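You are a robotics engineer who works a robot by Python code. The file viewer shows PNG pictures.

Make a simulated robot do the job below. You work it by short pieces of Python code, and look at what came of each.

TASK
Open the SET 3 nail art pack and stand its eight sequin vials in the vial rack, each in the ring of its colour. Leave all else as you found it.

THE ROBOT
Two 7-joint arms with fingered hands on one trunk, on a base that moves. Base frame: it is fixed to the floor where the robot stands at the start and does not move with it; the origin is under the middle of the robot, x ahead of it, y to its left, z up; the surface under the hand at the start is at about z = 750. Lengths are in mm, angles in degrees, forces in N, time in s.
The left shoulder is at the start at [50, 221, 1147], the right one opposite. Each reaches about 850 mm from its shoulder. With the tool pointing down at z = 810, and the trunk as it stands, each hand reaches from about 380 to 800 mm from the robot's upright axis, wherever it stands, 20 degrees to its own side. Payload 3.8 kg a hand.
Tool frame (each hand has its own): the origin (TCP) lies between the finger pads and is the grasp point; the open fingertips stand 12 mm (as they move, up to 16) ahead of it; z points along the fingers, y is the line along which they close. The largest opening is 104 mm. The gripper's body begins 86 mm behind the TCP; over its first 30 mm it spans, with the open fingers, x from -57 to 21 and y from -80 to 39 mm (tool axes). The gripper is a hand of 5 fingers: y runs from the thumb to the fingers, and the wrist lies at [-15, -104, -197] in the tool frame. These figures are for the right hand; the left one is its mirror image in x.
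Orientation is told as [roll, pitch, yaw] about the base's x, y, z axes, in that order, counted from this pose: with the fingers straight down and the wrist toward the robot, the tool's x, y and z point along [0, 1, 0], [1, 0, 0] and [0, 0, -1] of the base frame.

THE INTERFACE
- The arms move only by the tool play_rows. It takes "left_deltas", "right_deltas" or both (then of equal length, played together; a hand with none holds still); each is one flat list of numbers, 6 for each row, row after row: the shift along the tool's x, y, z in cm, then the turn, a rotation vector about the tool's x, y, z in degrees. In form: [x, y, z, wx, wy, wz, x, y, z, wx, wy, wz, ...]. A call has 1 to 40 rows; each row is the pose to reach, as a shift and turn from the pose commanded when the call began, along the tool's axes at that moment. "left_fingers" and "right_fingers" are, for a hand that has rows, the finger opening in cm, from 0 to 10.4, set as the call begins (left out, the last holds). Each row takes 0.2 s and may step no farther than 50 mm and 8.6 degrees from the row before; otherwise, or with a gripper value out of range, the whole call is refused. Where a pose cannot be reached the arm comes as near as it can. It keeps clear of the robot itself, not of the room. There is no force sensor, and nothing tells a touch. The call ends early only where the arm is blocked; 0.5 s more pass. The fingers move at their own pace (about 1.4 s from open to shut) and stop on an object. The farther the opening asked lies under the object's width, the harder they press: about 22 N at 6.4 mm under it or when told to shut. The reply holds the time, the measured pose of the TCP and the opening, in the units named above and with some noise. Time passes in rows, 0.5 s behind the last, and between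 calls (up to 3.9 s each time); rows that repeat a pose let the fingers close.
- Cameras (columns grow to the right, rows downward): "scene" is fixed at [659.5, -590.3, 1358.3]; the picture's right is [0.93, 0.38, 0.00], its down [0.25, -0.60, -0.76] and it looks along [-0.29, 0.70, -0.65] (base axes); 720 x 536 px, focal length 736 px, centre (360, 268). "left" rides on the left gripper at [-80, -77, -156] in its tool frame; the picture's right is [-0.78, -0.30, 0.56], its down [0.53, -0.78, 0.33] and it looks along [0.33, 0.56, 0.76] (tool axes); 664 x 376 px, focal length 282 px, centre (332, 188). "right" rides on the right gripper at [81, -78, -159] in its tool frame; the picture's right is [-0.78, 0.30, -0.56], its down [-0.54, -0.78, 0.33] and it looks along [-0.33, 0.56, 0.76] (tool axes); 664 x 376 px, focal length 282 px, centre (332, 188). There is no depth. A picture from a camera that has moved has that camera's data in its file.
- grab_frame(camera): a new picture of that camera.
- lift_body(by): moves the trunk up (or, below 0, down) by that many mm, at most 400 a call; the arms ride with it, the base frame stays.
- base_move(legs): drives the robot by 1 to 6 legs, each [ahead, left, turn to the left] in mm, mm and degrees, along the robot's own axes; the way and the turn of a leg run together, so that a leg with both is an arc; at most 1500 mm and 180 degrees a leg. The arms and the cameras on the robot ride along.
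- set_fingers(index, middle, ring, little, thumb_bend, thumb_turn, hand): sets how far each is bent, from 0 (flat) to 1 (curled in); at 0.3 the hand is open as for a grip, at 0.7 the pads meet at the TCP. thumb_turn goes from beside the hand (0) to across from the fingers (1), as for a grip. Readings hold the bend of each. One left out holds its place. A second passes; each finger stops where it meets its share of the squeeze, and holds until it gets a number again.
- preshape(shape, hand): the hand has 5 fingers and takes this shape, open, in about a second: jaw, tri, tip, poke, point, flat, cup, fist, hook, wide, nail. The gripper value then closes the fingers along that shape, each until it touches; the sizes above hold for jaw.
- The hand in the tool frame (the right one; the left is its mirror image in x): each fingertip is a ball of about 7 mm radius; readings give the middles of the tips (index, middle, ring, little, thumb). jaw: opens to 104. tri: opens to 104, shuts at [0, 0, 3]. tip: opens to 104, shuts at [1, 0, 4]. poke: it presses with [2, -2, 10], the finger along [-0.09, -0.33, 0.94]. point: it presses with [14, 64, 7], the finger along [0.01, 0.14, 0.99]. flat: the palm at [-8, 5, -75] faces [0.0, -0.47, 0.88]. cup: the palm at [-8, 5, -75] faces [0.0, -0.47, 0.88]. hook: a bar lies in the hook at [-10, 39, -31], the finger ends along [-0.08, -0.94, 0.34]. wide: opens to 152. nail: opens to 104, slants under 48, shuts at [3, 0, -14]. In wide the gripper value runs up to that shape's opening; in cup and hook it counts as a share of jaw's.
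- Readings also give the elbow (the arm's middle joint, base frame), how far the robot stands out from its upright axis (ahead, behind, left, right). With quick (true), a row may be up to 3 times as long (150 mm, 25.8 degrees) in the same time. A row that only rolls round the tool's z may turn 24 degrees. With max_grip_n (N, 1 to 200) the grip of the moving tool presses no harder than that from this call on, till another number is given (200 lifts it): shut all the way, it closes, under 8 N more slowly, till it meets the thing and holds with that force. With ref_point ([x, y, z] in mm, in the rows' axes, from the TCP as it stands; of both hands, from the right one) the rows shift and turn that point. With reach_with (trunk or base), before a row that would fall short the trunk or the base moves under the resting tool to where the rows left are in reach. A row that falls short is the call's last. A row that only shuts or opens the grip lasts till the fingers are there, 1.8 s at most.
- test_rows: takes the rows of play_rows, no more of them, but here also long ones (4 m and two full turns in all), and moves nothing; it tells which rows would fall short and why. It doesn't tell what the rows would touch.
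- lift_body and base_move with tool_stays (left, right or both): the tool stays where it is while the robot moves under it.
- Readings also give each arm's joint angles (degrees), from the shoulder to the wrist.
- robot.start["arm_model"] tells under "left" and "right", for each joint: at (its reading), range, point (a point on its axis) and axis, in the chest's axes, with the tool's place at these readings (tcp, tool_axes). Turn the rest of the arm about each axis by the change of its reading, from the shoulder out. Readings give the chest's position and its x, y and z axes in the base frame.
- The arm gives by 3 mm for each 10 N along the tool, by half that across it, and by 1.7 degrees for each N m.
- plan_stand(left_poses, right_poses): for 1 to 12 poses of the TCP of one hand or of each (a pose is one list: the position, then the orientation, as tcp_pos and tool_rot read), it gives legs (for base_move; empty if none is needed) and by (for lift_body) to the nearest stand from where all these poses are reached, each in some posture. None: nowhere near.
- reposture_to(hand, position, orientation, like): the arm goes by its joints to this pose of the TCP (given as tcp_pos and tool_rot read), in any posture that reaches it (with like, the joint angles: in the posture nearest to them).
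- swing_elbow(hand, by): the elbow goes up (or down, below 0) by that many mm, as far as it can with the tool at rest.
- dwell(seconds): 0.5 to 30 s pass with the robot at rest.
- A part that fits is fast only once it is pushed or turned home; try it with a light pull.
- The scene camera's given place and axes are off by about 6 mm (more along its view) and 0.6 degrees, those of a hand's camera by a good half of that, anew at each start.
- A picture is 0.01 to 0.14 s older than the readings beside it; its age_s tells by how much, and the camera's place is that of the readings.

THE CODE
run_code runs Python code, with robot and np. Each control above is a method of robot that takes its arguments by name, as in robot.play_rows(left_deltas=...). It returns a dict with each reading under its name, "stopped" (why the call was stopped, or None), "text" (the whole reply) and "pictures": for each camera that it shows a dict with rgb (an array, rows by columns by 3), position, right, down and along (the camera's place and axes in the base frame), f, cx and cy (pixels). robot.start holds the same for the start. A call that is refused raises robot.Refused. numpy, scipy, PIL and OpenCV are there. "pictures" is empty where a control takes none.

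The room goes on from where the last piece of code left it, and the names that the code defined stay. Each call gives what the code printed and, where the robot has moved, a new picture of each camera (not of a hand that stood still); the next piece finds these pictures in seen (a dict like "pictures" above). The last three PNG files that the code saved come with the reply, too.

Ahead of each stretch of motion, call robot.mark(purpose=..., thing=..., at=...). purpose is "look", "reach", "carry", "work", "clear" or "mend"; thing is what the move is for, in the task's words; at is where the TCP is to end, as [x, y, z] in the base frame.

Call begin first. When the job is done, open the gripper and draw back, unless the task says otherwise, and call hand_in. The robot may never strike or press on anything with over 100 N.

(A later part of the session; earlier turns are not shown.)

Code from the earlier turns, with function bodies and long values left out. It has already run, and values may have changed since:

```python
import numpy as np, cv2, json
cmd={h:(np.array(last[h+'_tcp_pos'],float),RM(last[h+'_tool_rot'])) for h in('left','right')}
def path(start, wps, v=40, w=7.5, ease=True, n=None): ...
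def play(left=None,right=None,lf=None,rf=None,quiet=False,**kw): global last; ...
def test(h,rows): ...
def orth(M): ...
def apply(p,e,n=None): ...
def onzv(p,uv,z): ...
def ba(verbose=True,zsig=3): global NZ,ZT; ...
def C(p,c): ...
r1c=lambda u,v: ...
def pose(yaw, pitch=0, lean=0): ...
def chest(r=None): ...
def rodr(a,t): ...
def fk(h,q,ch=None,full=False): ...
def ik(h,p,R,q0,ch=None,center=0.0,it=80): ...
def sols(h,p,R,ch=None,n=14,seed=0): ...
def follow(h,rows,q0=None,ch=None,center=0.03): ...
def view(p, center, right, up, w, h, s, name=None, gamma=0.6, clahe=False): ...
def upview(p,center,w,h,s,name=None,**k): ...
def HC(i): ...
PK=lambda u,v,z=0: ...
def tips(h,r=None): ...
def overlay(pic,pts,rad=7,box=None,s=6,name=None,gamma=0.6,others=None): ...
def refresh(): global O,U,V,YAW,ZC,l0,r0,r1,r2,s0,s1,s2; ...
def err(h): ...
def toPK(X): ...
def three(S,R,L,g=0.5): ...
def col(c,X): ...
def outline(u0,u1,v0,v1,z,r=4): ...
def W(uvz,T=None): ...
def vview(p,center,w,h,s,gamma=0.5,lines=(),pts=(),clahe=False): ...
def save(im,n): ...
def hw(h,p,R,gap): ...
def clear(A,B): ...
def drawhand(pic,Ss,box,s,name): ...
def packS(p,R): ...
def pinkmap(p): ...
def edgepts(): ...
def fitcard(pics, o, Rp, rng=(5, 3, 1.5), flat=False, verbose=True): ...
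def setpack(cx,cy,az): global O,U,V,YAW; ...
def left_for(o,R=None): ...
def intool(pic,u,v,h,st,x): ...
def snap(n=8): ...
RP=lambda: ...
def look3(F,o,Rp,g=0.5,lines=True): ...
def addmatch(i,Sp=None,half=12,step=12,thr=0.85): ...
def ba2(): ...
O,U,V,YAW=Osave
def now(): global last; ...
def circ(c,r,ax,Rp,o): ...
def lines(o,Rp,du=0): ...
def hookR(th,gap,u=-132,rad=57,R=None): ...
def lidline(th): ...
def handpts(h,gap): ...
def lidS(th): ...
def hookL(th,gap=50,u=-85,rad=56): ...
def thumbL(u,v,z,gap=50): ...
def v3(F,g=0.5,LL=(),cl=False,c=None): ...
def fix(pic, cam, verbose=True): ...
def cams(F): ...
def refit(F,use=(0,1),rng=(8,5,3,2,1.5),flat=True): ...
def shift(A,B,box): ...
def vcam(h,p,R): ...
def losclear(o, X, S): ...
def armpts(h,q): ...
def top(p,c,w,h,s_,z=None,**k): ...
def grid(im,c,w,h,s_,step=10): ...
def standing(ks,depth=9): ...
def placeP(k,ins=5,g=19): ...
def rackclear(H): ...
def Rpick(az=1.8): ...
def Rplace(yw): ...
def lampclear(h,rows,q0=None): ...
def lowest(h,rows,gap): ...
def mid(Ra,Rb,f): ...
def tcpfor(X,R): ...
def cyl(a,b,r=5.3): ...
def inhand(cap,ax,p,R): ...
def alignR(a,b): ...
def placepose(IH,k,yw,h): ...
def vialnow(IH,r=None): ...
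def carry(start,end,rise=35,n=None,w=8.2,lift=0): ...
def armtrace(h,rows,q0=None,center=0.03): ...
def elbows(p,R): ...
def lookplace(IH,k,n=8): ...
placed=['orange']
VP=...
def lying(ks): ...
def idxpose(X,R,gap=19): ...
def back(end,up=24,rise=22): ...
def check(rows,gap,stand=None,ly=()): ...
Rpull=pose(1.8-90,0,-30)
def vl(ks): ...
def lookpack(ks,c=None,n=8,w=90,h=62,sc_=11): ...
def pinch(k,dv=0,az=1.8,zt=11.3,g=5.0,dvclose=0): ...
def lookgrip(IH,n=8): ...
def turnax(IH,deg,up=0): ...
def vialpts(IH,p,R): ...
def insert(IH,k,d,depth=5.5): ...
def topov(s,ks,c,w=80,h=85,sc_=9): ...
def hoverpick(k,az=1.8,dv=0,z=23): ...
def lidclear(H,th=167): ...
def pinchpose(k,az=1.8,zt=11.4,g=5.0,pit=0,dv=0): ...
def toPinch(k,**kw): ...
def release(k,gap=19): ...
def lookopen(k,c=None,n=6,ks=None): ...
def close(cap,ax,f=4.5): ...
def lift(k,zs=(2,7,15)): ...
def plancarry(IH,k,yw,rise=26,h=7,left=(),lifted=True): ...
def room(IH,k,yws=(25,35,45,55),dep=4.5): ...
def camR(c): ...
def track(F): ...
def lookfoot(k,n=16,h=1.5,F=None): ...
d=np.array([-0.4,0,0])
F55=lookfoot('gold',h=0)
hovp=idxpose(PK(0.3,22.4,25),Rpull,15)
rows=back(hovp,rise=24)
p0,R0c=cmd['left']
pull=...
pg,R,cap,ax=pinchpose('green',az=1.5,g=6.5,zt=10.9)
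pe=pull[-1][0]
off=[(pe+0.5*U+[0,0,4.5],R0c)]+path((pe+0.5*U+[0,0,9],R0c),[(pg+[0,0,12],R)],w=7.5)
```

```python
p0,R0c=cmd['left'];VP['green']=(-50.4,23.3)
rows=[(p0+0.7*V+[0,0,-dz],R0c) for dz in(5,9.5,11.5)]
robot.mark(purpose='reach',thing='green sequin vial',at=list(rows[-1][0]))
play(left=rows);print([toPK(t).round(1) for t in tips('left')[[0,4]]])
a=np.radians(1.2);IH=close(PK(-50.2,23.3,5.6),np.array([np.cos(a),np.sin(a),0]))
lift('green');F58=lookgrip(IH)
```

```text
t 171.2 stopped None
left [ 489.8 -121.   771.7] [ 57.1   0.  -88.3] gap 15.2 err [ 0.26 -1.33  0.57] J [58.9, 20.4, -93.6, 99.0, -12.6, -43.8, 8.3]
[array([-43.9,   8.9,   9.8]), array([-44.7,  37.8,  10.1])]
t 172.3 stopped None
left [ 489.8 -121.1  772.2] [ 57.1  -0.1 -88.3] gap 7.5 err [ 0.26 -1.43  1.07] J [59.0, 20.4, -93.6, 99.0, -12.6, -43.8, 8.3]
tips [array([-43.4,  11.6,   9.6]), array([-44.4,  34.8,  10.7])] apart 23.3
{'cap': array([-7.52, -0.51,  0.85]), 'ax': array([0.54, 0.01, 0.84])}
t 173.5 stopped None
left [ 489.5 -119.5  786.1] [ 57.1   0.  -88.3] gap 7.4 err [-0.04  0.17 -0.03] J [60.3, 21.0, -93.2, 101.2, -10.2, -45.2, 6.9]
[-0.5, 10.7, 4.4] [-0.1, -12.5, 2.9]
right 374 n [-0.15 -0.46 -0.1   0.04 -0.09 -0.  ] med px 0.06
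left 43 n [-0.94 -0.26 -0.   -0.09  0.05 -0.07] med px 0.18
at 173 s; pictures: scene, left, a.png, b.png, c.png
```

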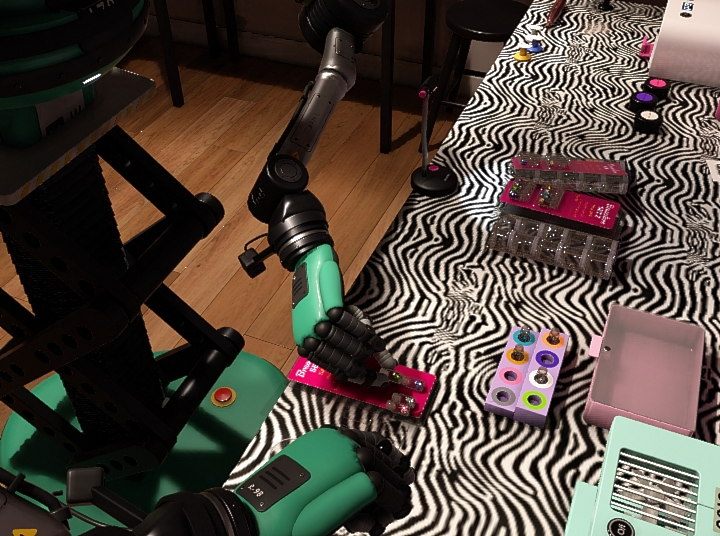

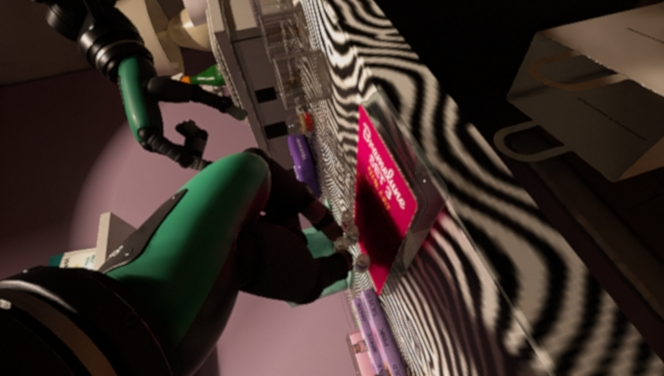

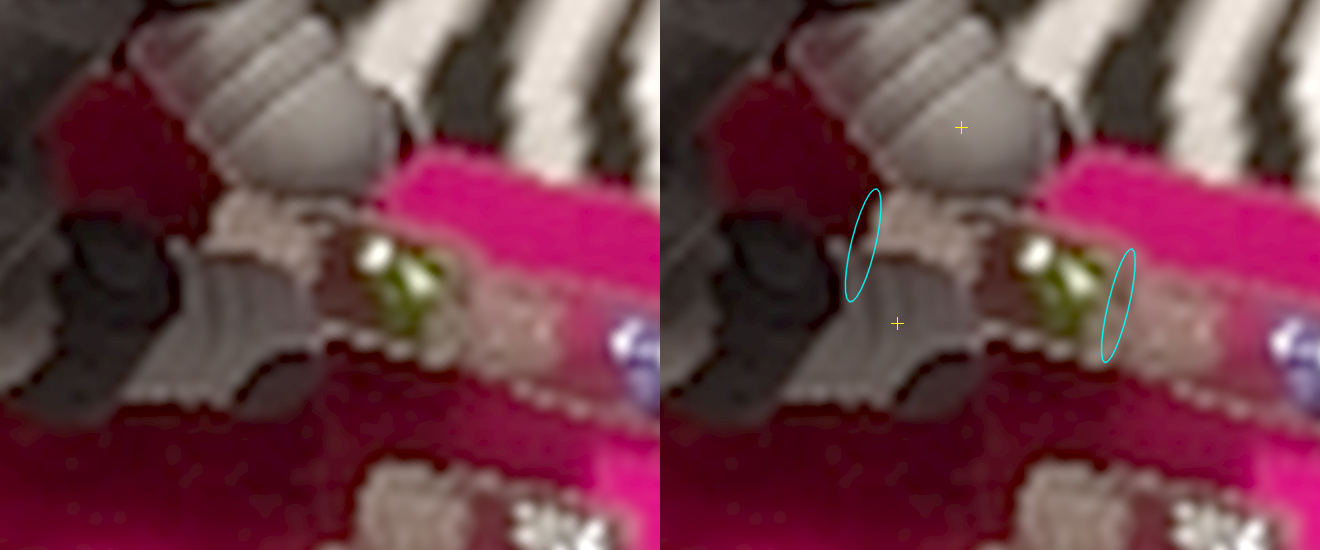

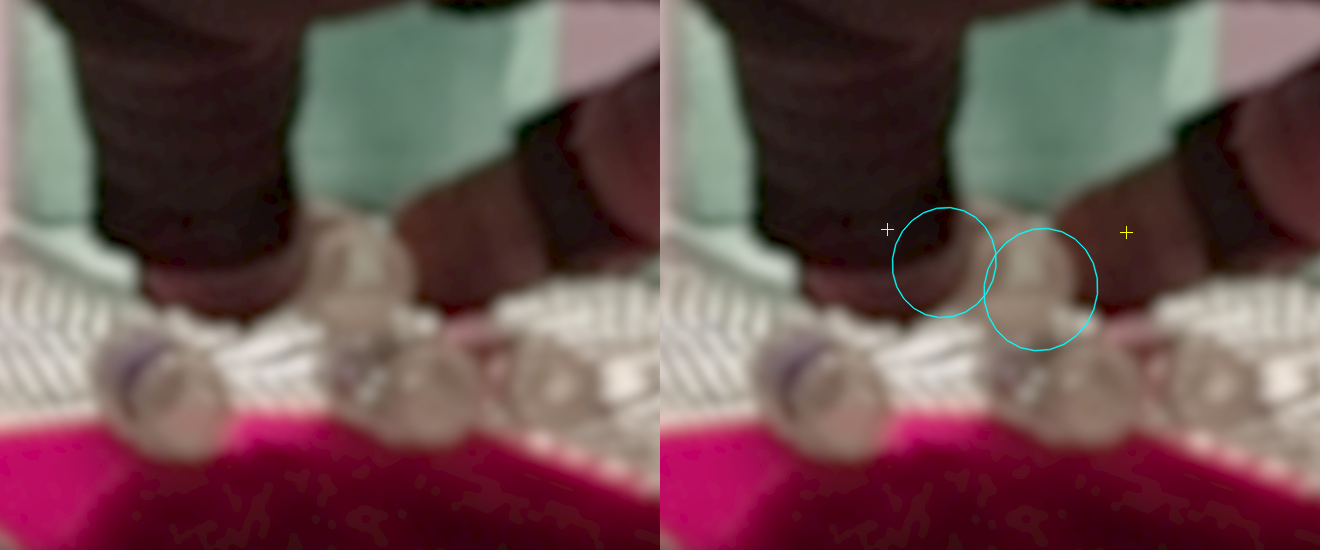

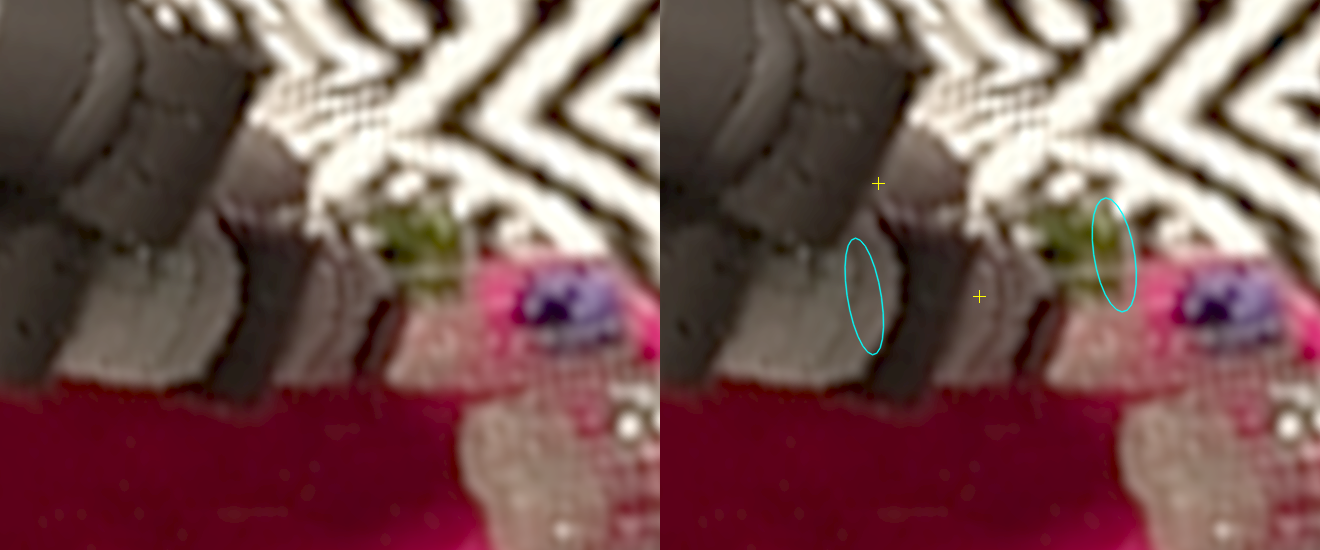

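```python
del VP['green'];IH['cap']=IH['cap']+0.5*IH['ax']+np.array([0.4,-0.6,-0.3])
room(IH,'green',(10,20,30))
BIAS=np.array([-0.3,-0.6,0])
def plancarry2(IH,k,yw,rise=22,h=5.5):
    p0,Ra=cmd['left'];tg=placepose(IH,k,yw,h);tg=(tg[0]+BIAS,tg[1])
    rows=carry((p0,Ra),(tg[0]+[0,0,9],tg[1]),rise=rise)+[(tg[0]+[0,0,3],tg[1]),tg]
    check(rows,8,ly=list(VP))
    print('vial-standing',[round(clear(vialpts(IH,p,R),standing(placed,8))) for p,R in rows])
    print('vial-rack',[round(rackclear(vialpts(IH,p,R))) for p,R in rows])
    ok=min(clear(np.vstack([vialpts(IH,p,R),hw('left',p,R,8)]),standing(placed,8)) for p,R in rows)>4
    return rows,ok
rows,ok=plancarry2(IH,'green',20)
if ok:
    robot.mark(purpose='carry',thing='green sequin vial',at=list(rows[-1][0]))
    play(left=rows)
    F59=lookplace(IH,'green',14);os_=__import__('os');os_.replace('a.png','b.png');lookfoot('green',h=5.5,F=F59)
```

```text
green 10 [(np.float64(6.6), np.float64(7.9)), (np.float64(6.6), np.float64(7.9))]
green 20 [(np.float64(6.6), np.float64(7.2)), (np.float64(6.6), np.float64(7.2))]
green 30 [(np.float64(6.6), np.float64(6.2)), (np.float64(6.6), np.float64(7.2))]
n 21 lamp 115 standing [131, 128, 123, 117, 109, 100, 91, 82, 70, 59, 49, 40, 34, 29, 26, 24, 22, 19, 17, 13, 12]
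low [33, 37, 41, 44, 47, 49, 52, 53, 55, 56, 57, 58, 58, 58, 58, 57, 56, 54, 50, 44, 41]
lying [17, 20, 22, 23, 26, 28, 32, 39, 47, 56, 63, 71, 79, 86, 91, 95, 96, 95, 93, 90, 89]
every row is in reach
vial-standing [125, 122, 116, 109, 101, 92, 84, 74, 63, 52, 42, 34, 27, 23, 21, 20, 20, 20, 20, 19, 19]
vial-rack [31, 35, 38, 41, 43, 45, 46, 42, 37, 34, 33, 27, 24, 23, 22, 21, 19, 17, 13, 7, 4]
t 177.9 stopped None
left [642.2 -84.  799.7] [-33.    0.6  20. ] gap 7.4 err [ 0.57  0.58 -0.54] J [45.4, -1.4, -41.4, 70.5, 2.3, -56.8, 75.8]
right 461 n [-0.16 -0.46 -0.19  0.04 -0.09 -0.01] med px 0.05
left 162 n [-0.38 -0.62 -0.11 -0.12  0.06 -0.1 ] med px 0.12
cap [643.34 -90.26 802.63] bottom [643.31 -90.31 778.33] rel ring [ 0.24 -0.07  4.98] elbow [244.2, 196.1, 928.7]
at 178 s; pictures: scene, left, b.png, c.png, a.png
```

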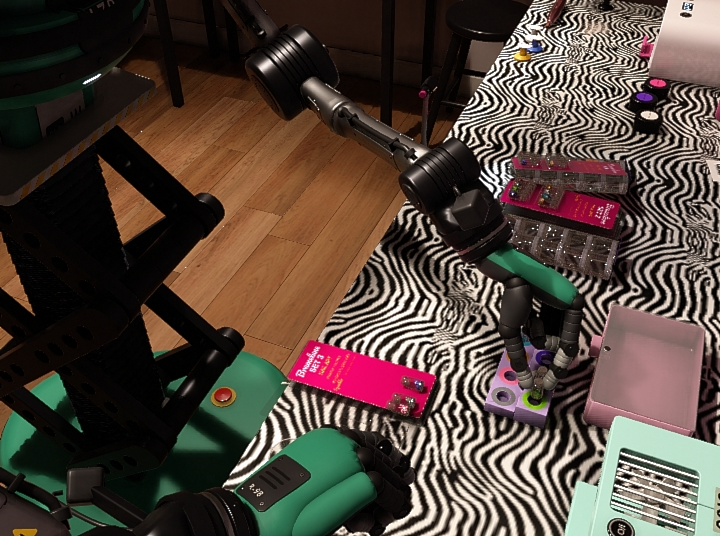

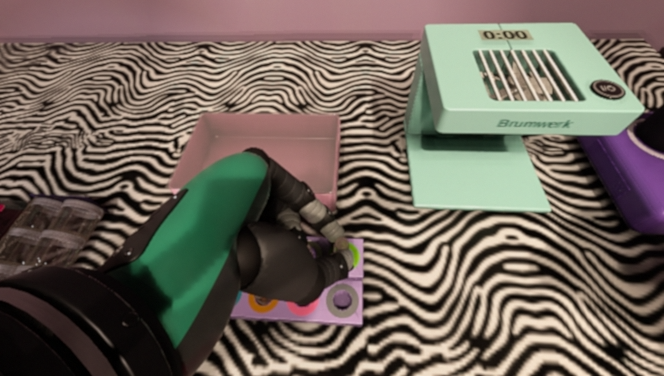

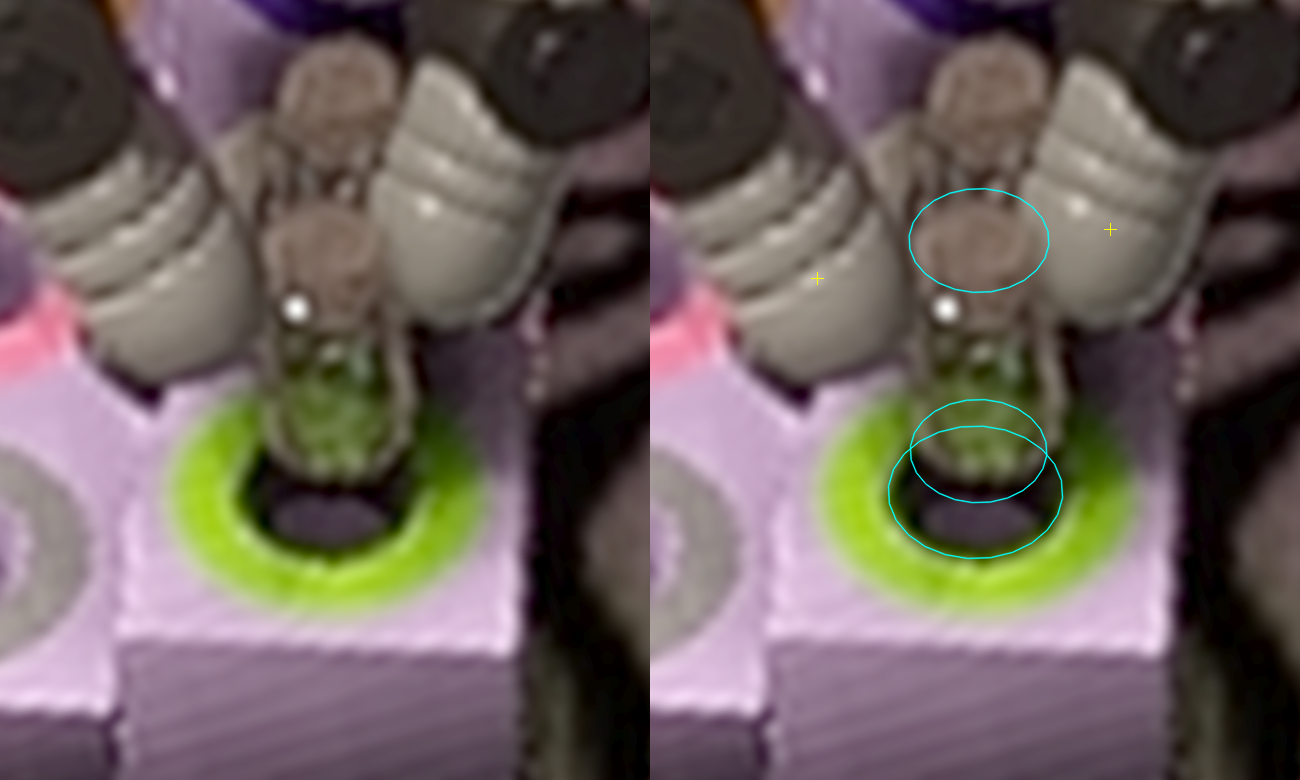

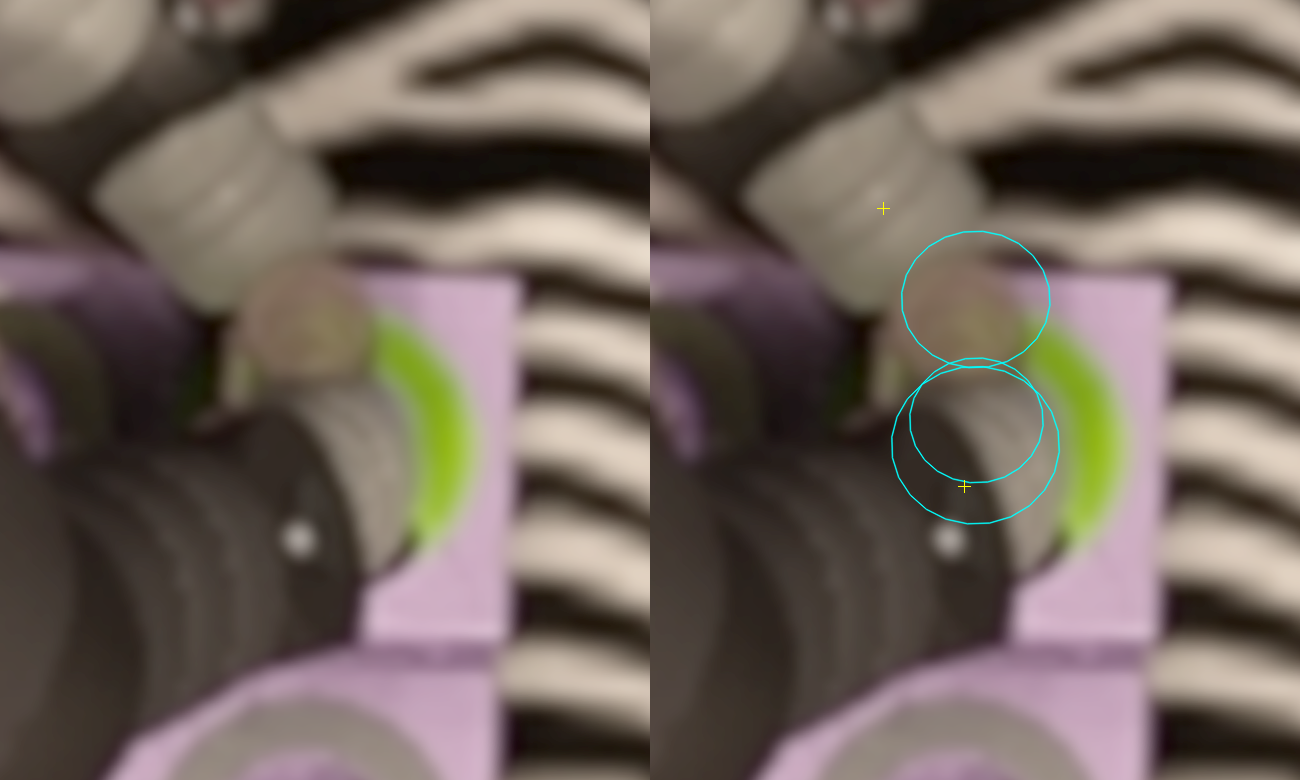

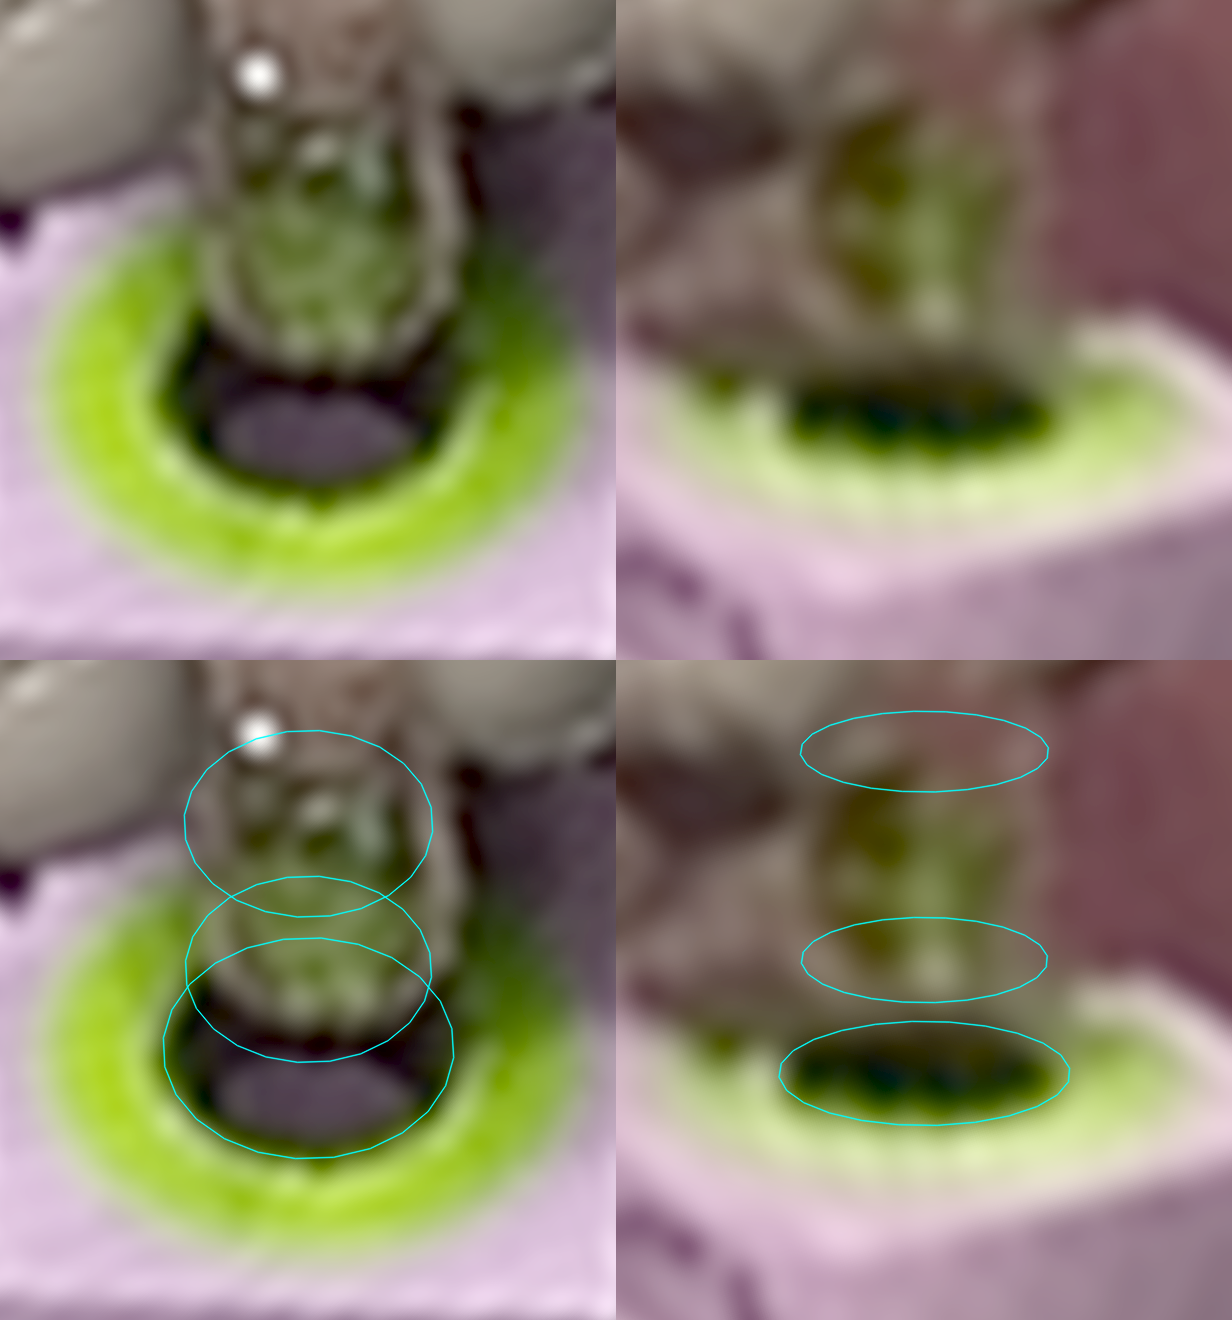

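```python
def nudge(k,d,dz,h=1.5):
    p0,R0c=cmd['left'];d=np.r_[d,0]
    robot.mark(purpose='carry',thing=k+' sequin vial',at=list(p0+d+[0,0,-dz]))
    play(left=[(p0+d+[0,0,-dz*0.45],R0c),(p0+d+[0,0,-dz],R0c)])
    return lookfoot(k,h=h)
F60=nudge('green',(-0.7,-1.5),4.2)
```

```text
t 178.8 stopped None
left [641.1 -85.6 796.6] [-33.    0.6  20. ] gap 7.4 err [0.17 0.48 0.56] J [45.7, -0.9, -42.6, 70.2, 2.6, -56.3, 77.0]
right 460 n [-0.78 -0.54  0.49 -0.03 -0.06  0.07] med px 0.06
left 182 n [-0.14 -0.06  0.64 -0.07 -0.   -0.03] med px 0.08
at 179 s; pictures: scene, left, a.png
```

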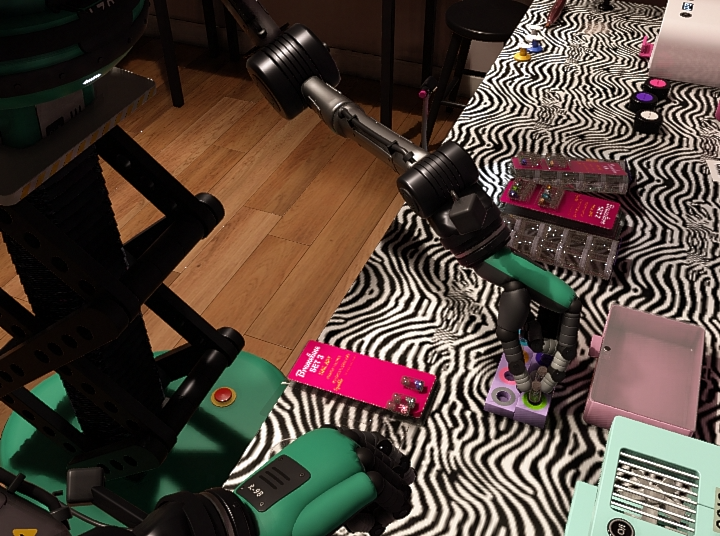

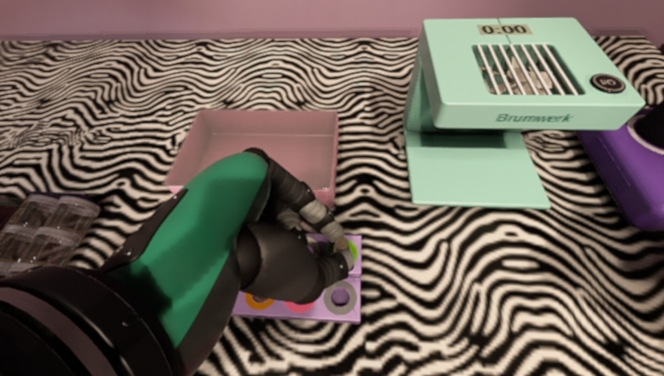

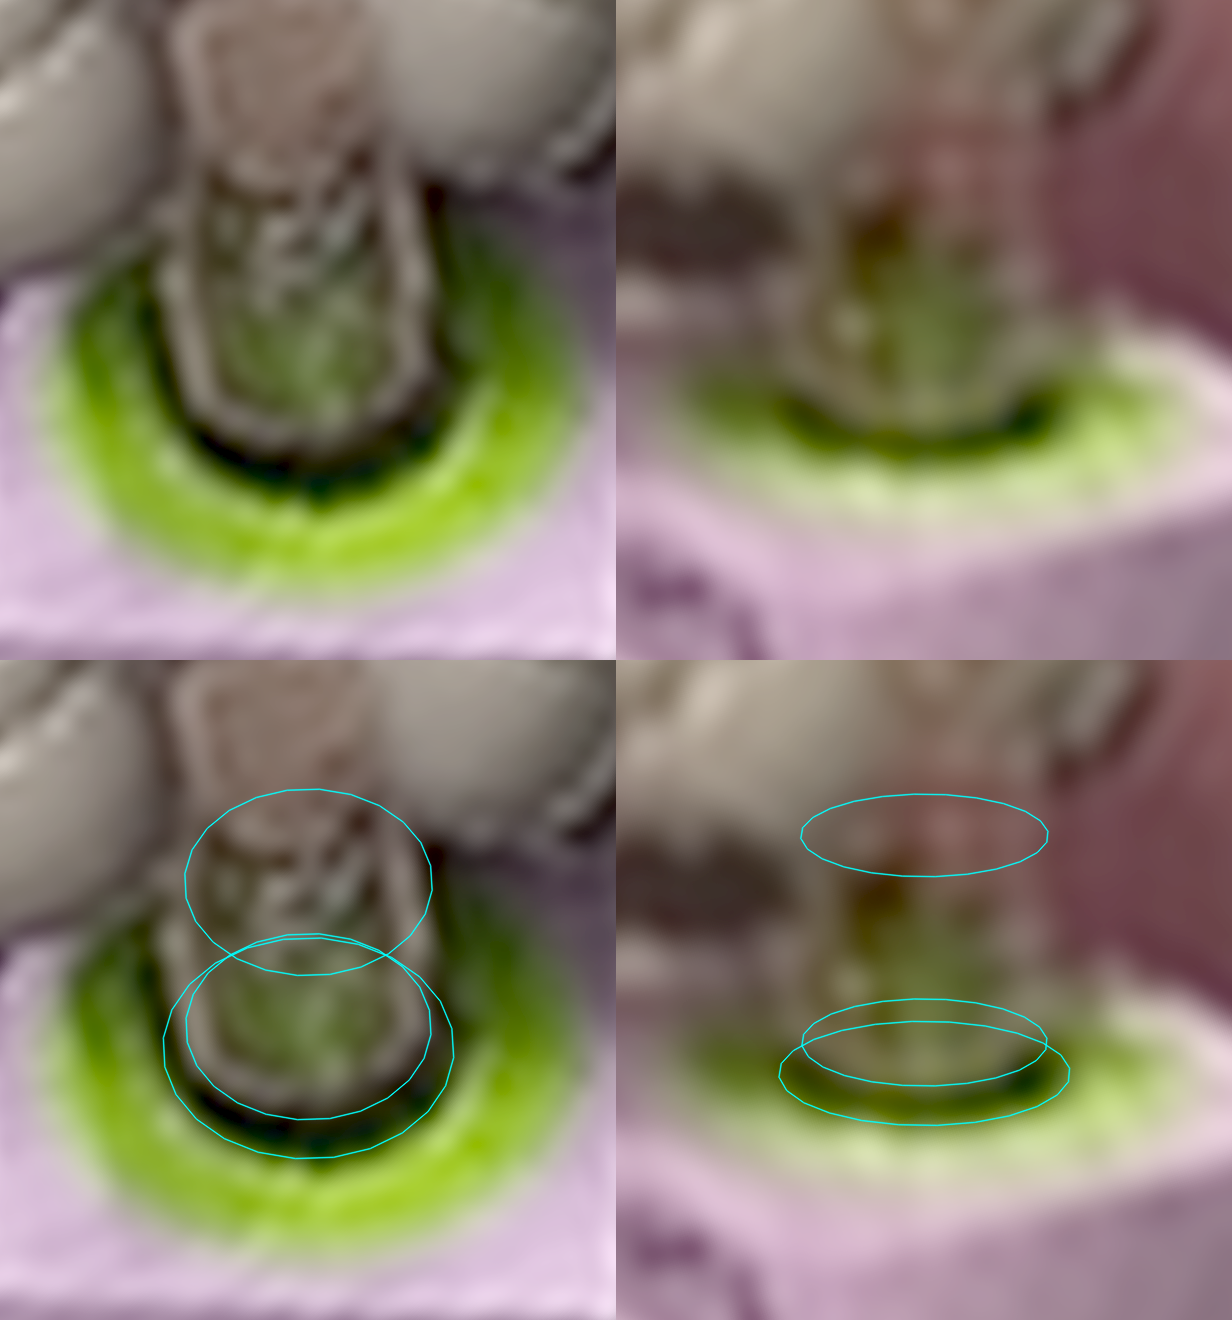

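```python
def sink(k,d,dz):
    p0,R0c=cmd['left'];d=np.r_[d,0]
    robot.mark(purpose='carry',thing=k+' sequin vial',at=list(p0+d+[0,0,-dz]))
    play(left=[(p0+d+[0,0,-dz*f],R0c) for f in(0.2,0.6,1)])
    F=lookfoot(k,h=0);save(topov(cams(F)[0],list(VP),PK(-32,25,5.6)),'c.png');return F
F61=sink('green',(0.3,-0.1),6.0)
```

```text
t 179.8 stopped None
left [641.7 -85.4 790.5] [-33.    0.6  20. ] gap 7.4 err [0.47 0.78 0.46] J [45.5, -1.1, -42.7, 69.2, 2.3, -55.4, 77.1]
right 455 n [-0.72 -0.57  0.43 -0.03 -0.06  0.07] med px 0.06
left 180 n [ 0.3  -0.29  1.57 -0.06 -0.    0.01] med px 0.11
at 180 s; pictures: scene, left, a.png, c.png
```

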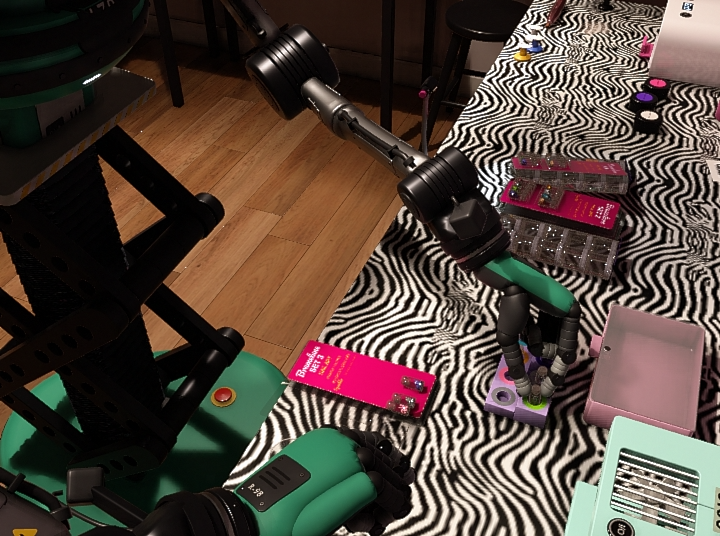

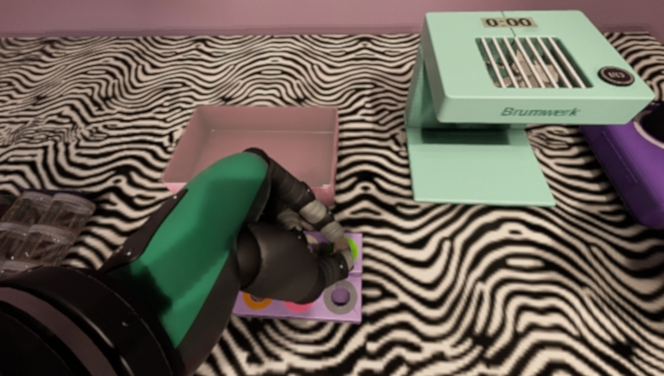

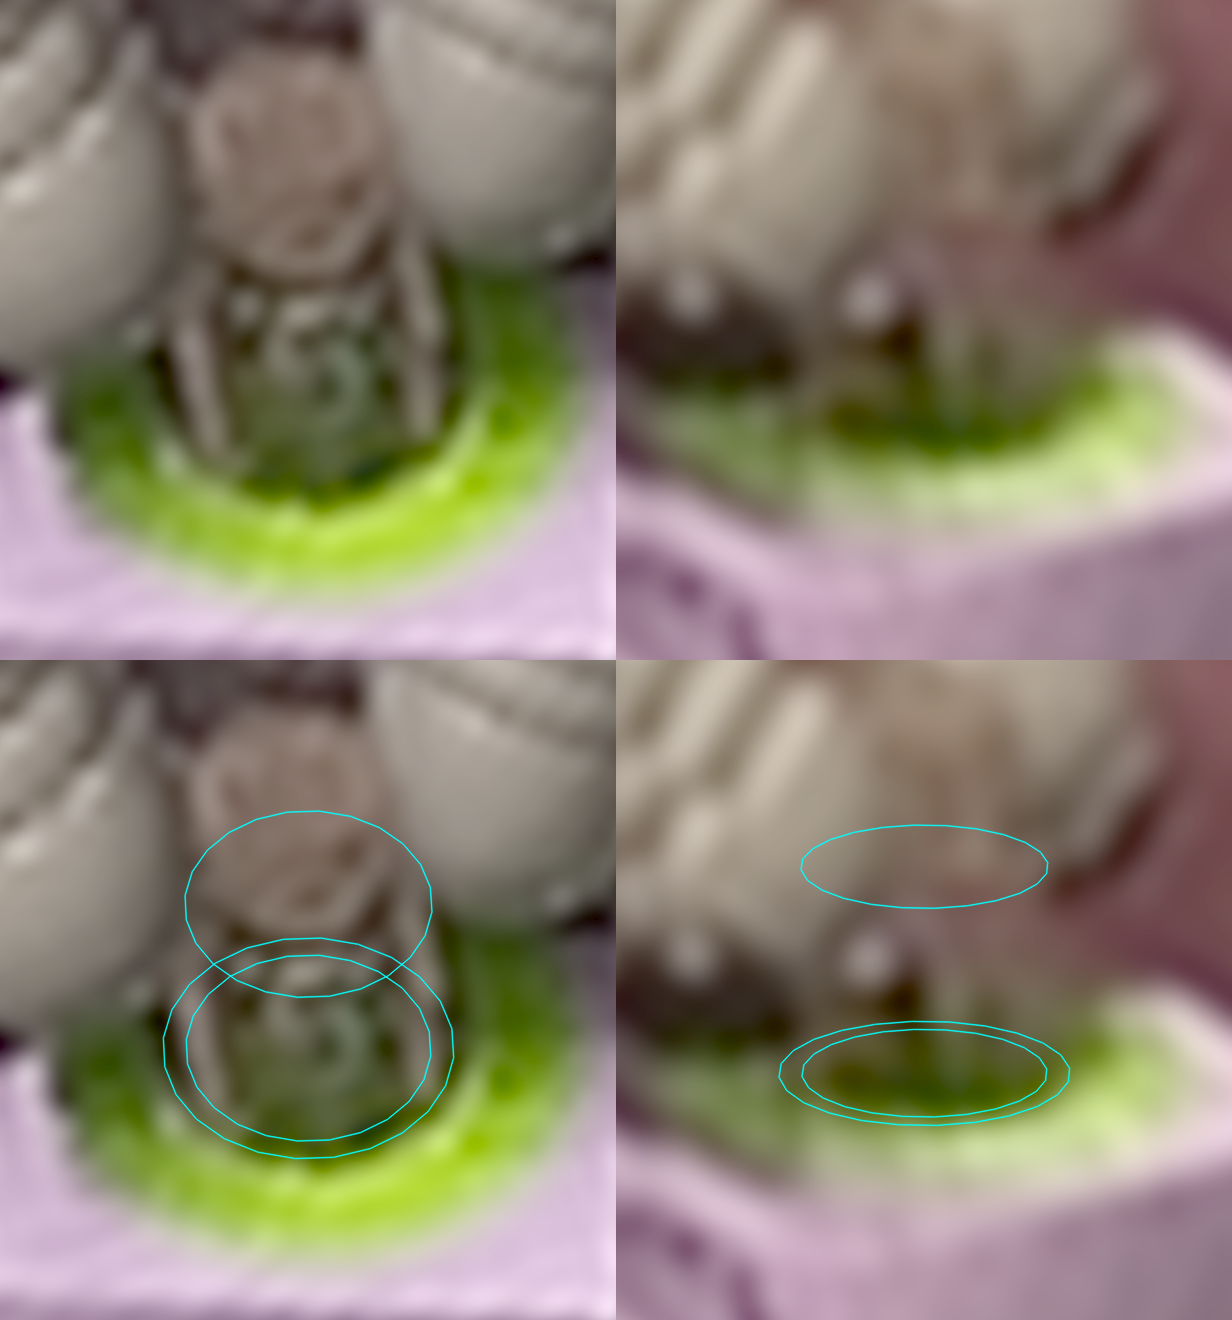

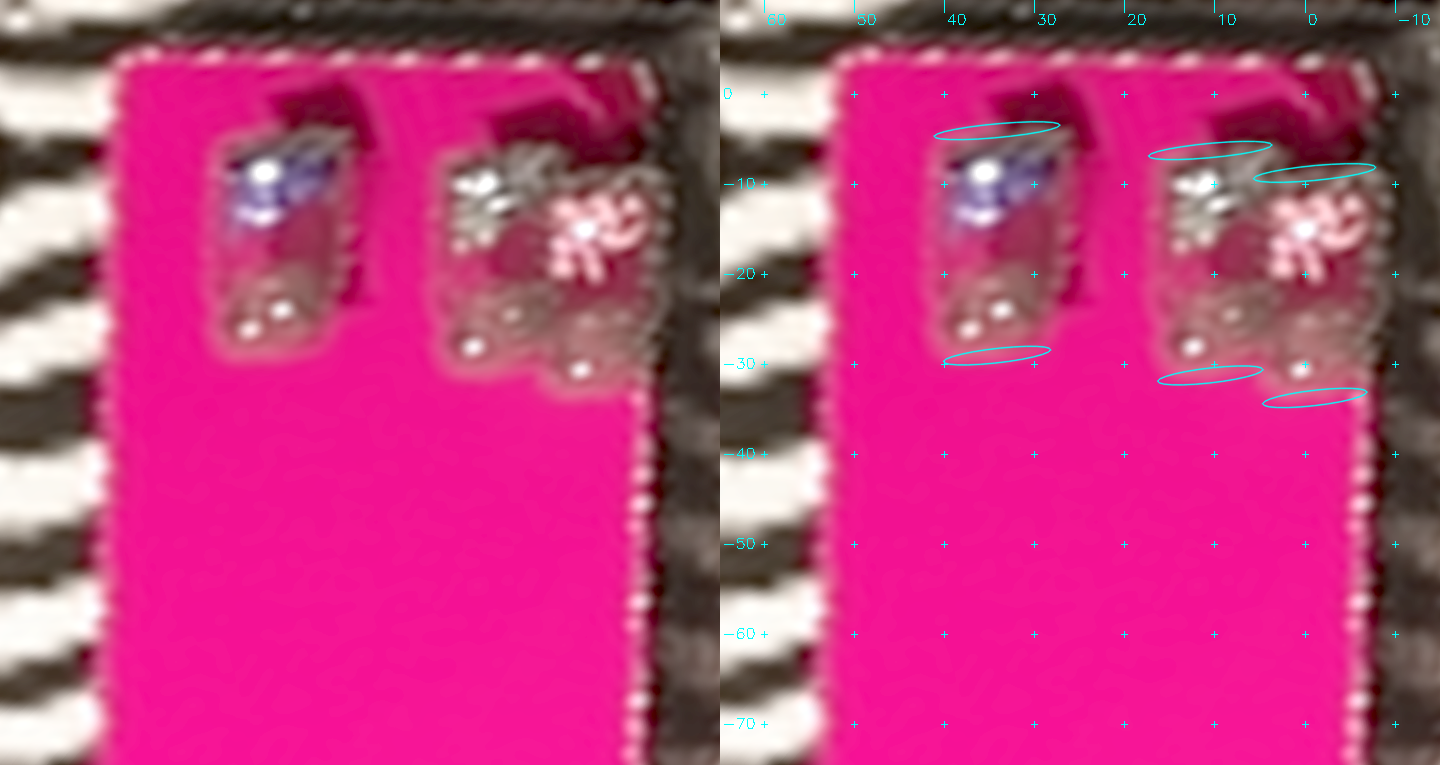

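```python
placed.append('green');VP.update(purple=(-28.7,35.0),silver=(-30.9,10.6),pink=(-33.3,-0.9))
hovp=idxpose(PK(2.3,10.4,25),Rpull,30)
rows=back(hovp,rise=24);check(rows,30,ly=list(VP))
release('green',15)
robot.mark(purpose='reach',thing='silver sequin vial',at=list(rows[-1][0]))
print([round(clear(hw('left',p,R,30),standing(placed,8))) for p,R in rows[:4]])
play(left=rows,lf=30)
F62=lookpack(list(VP),c=PK(-12,18,10),w=80)
```

```text
n 19 lamp 112 standing [9, 13, 21, 23, 24, 25, 27, 32, 38, 46, 55, 64, 73, 81, 85, 85, 84, 82, 81]
low [35, 45, 59, 60, 61, 62, 62, 62, 61, 60, 59, 57, 55, 52, 49, 46, 42, 37, 29]
lying [77, 82, 89, 87, 84, 79, 73, 67, 61, 55, 50, 45, 41, 37, 33, 30, 25, 18, 11]
every row is in reach
t 181.1 stopped None
left [641.9 -85.5 790.1] [-33.    0.6  20. ] gap 14.9 err [0.67 0.68 0.06] J [45.5, -1.1, -42.7, 69.1, 2.3, -55.3, 77.1]
[10, 14, 23, 25]
t 185.2 stopped None
left [ 537.1 -109.   788.5] [ 30.2   0.  -88.4] gap 29.5 err [-0.57  0.33 -0.3 ] J [67.2, 18.0, -81.8, 86.5, 46.9, -41.5, -24.7]
right 317 n [-0.74 -0.65  0.46 -0.03 -0.07  0.06] med px 0.08
left 196 n [ 0.72 -0.06 -1.63  0.07  0.02  0.02] med px 0.09
tips pk [array([ 2.8, 10.6, 25.5]), array([ 2.3, 56. , 26.6])]
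at 185 s; pictures: scene, left, a.png, b.png, c.png
```

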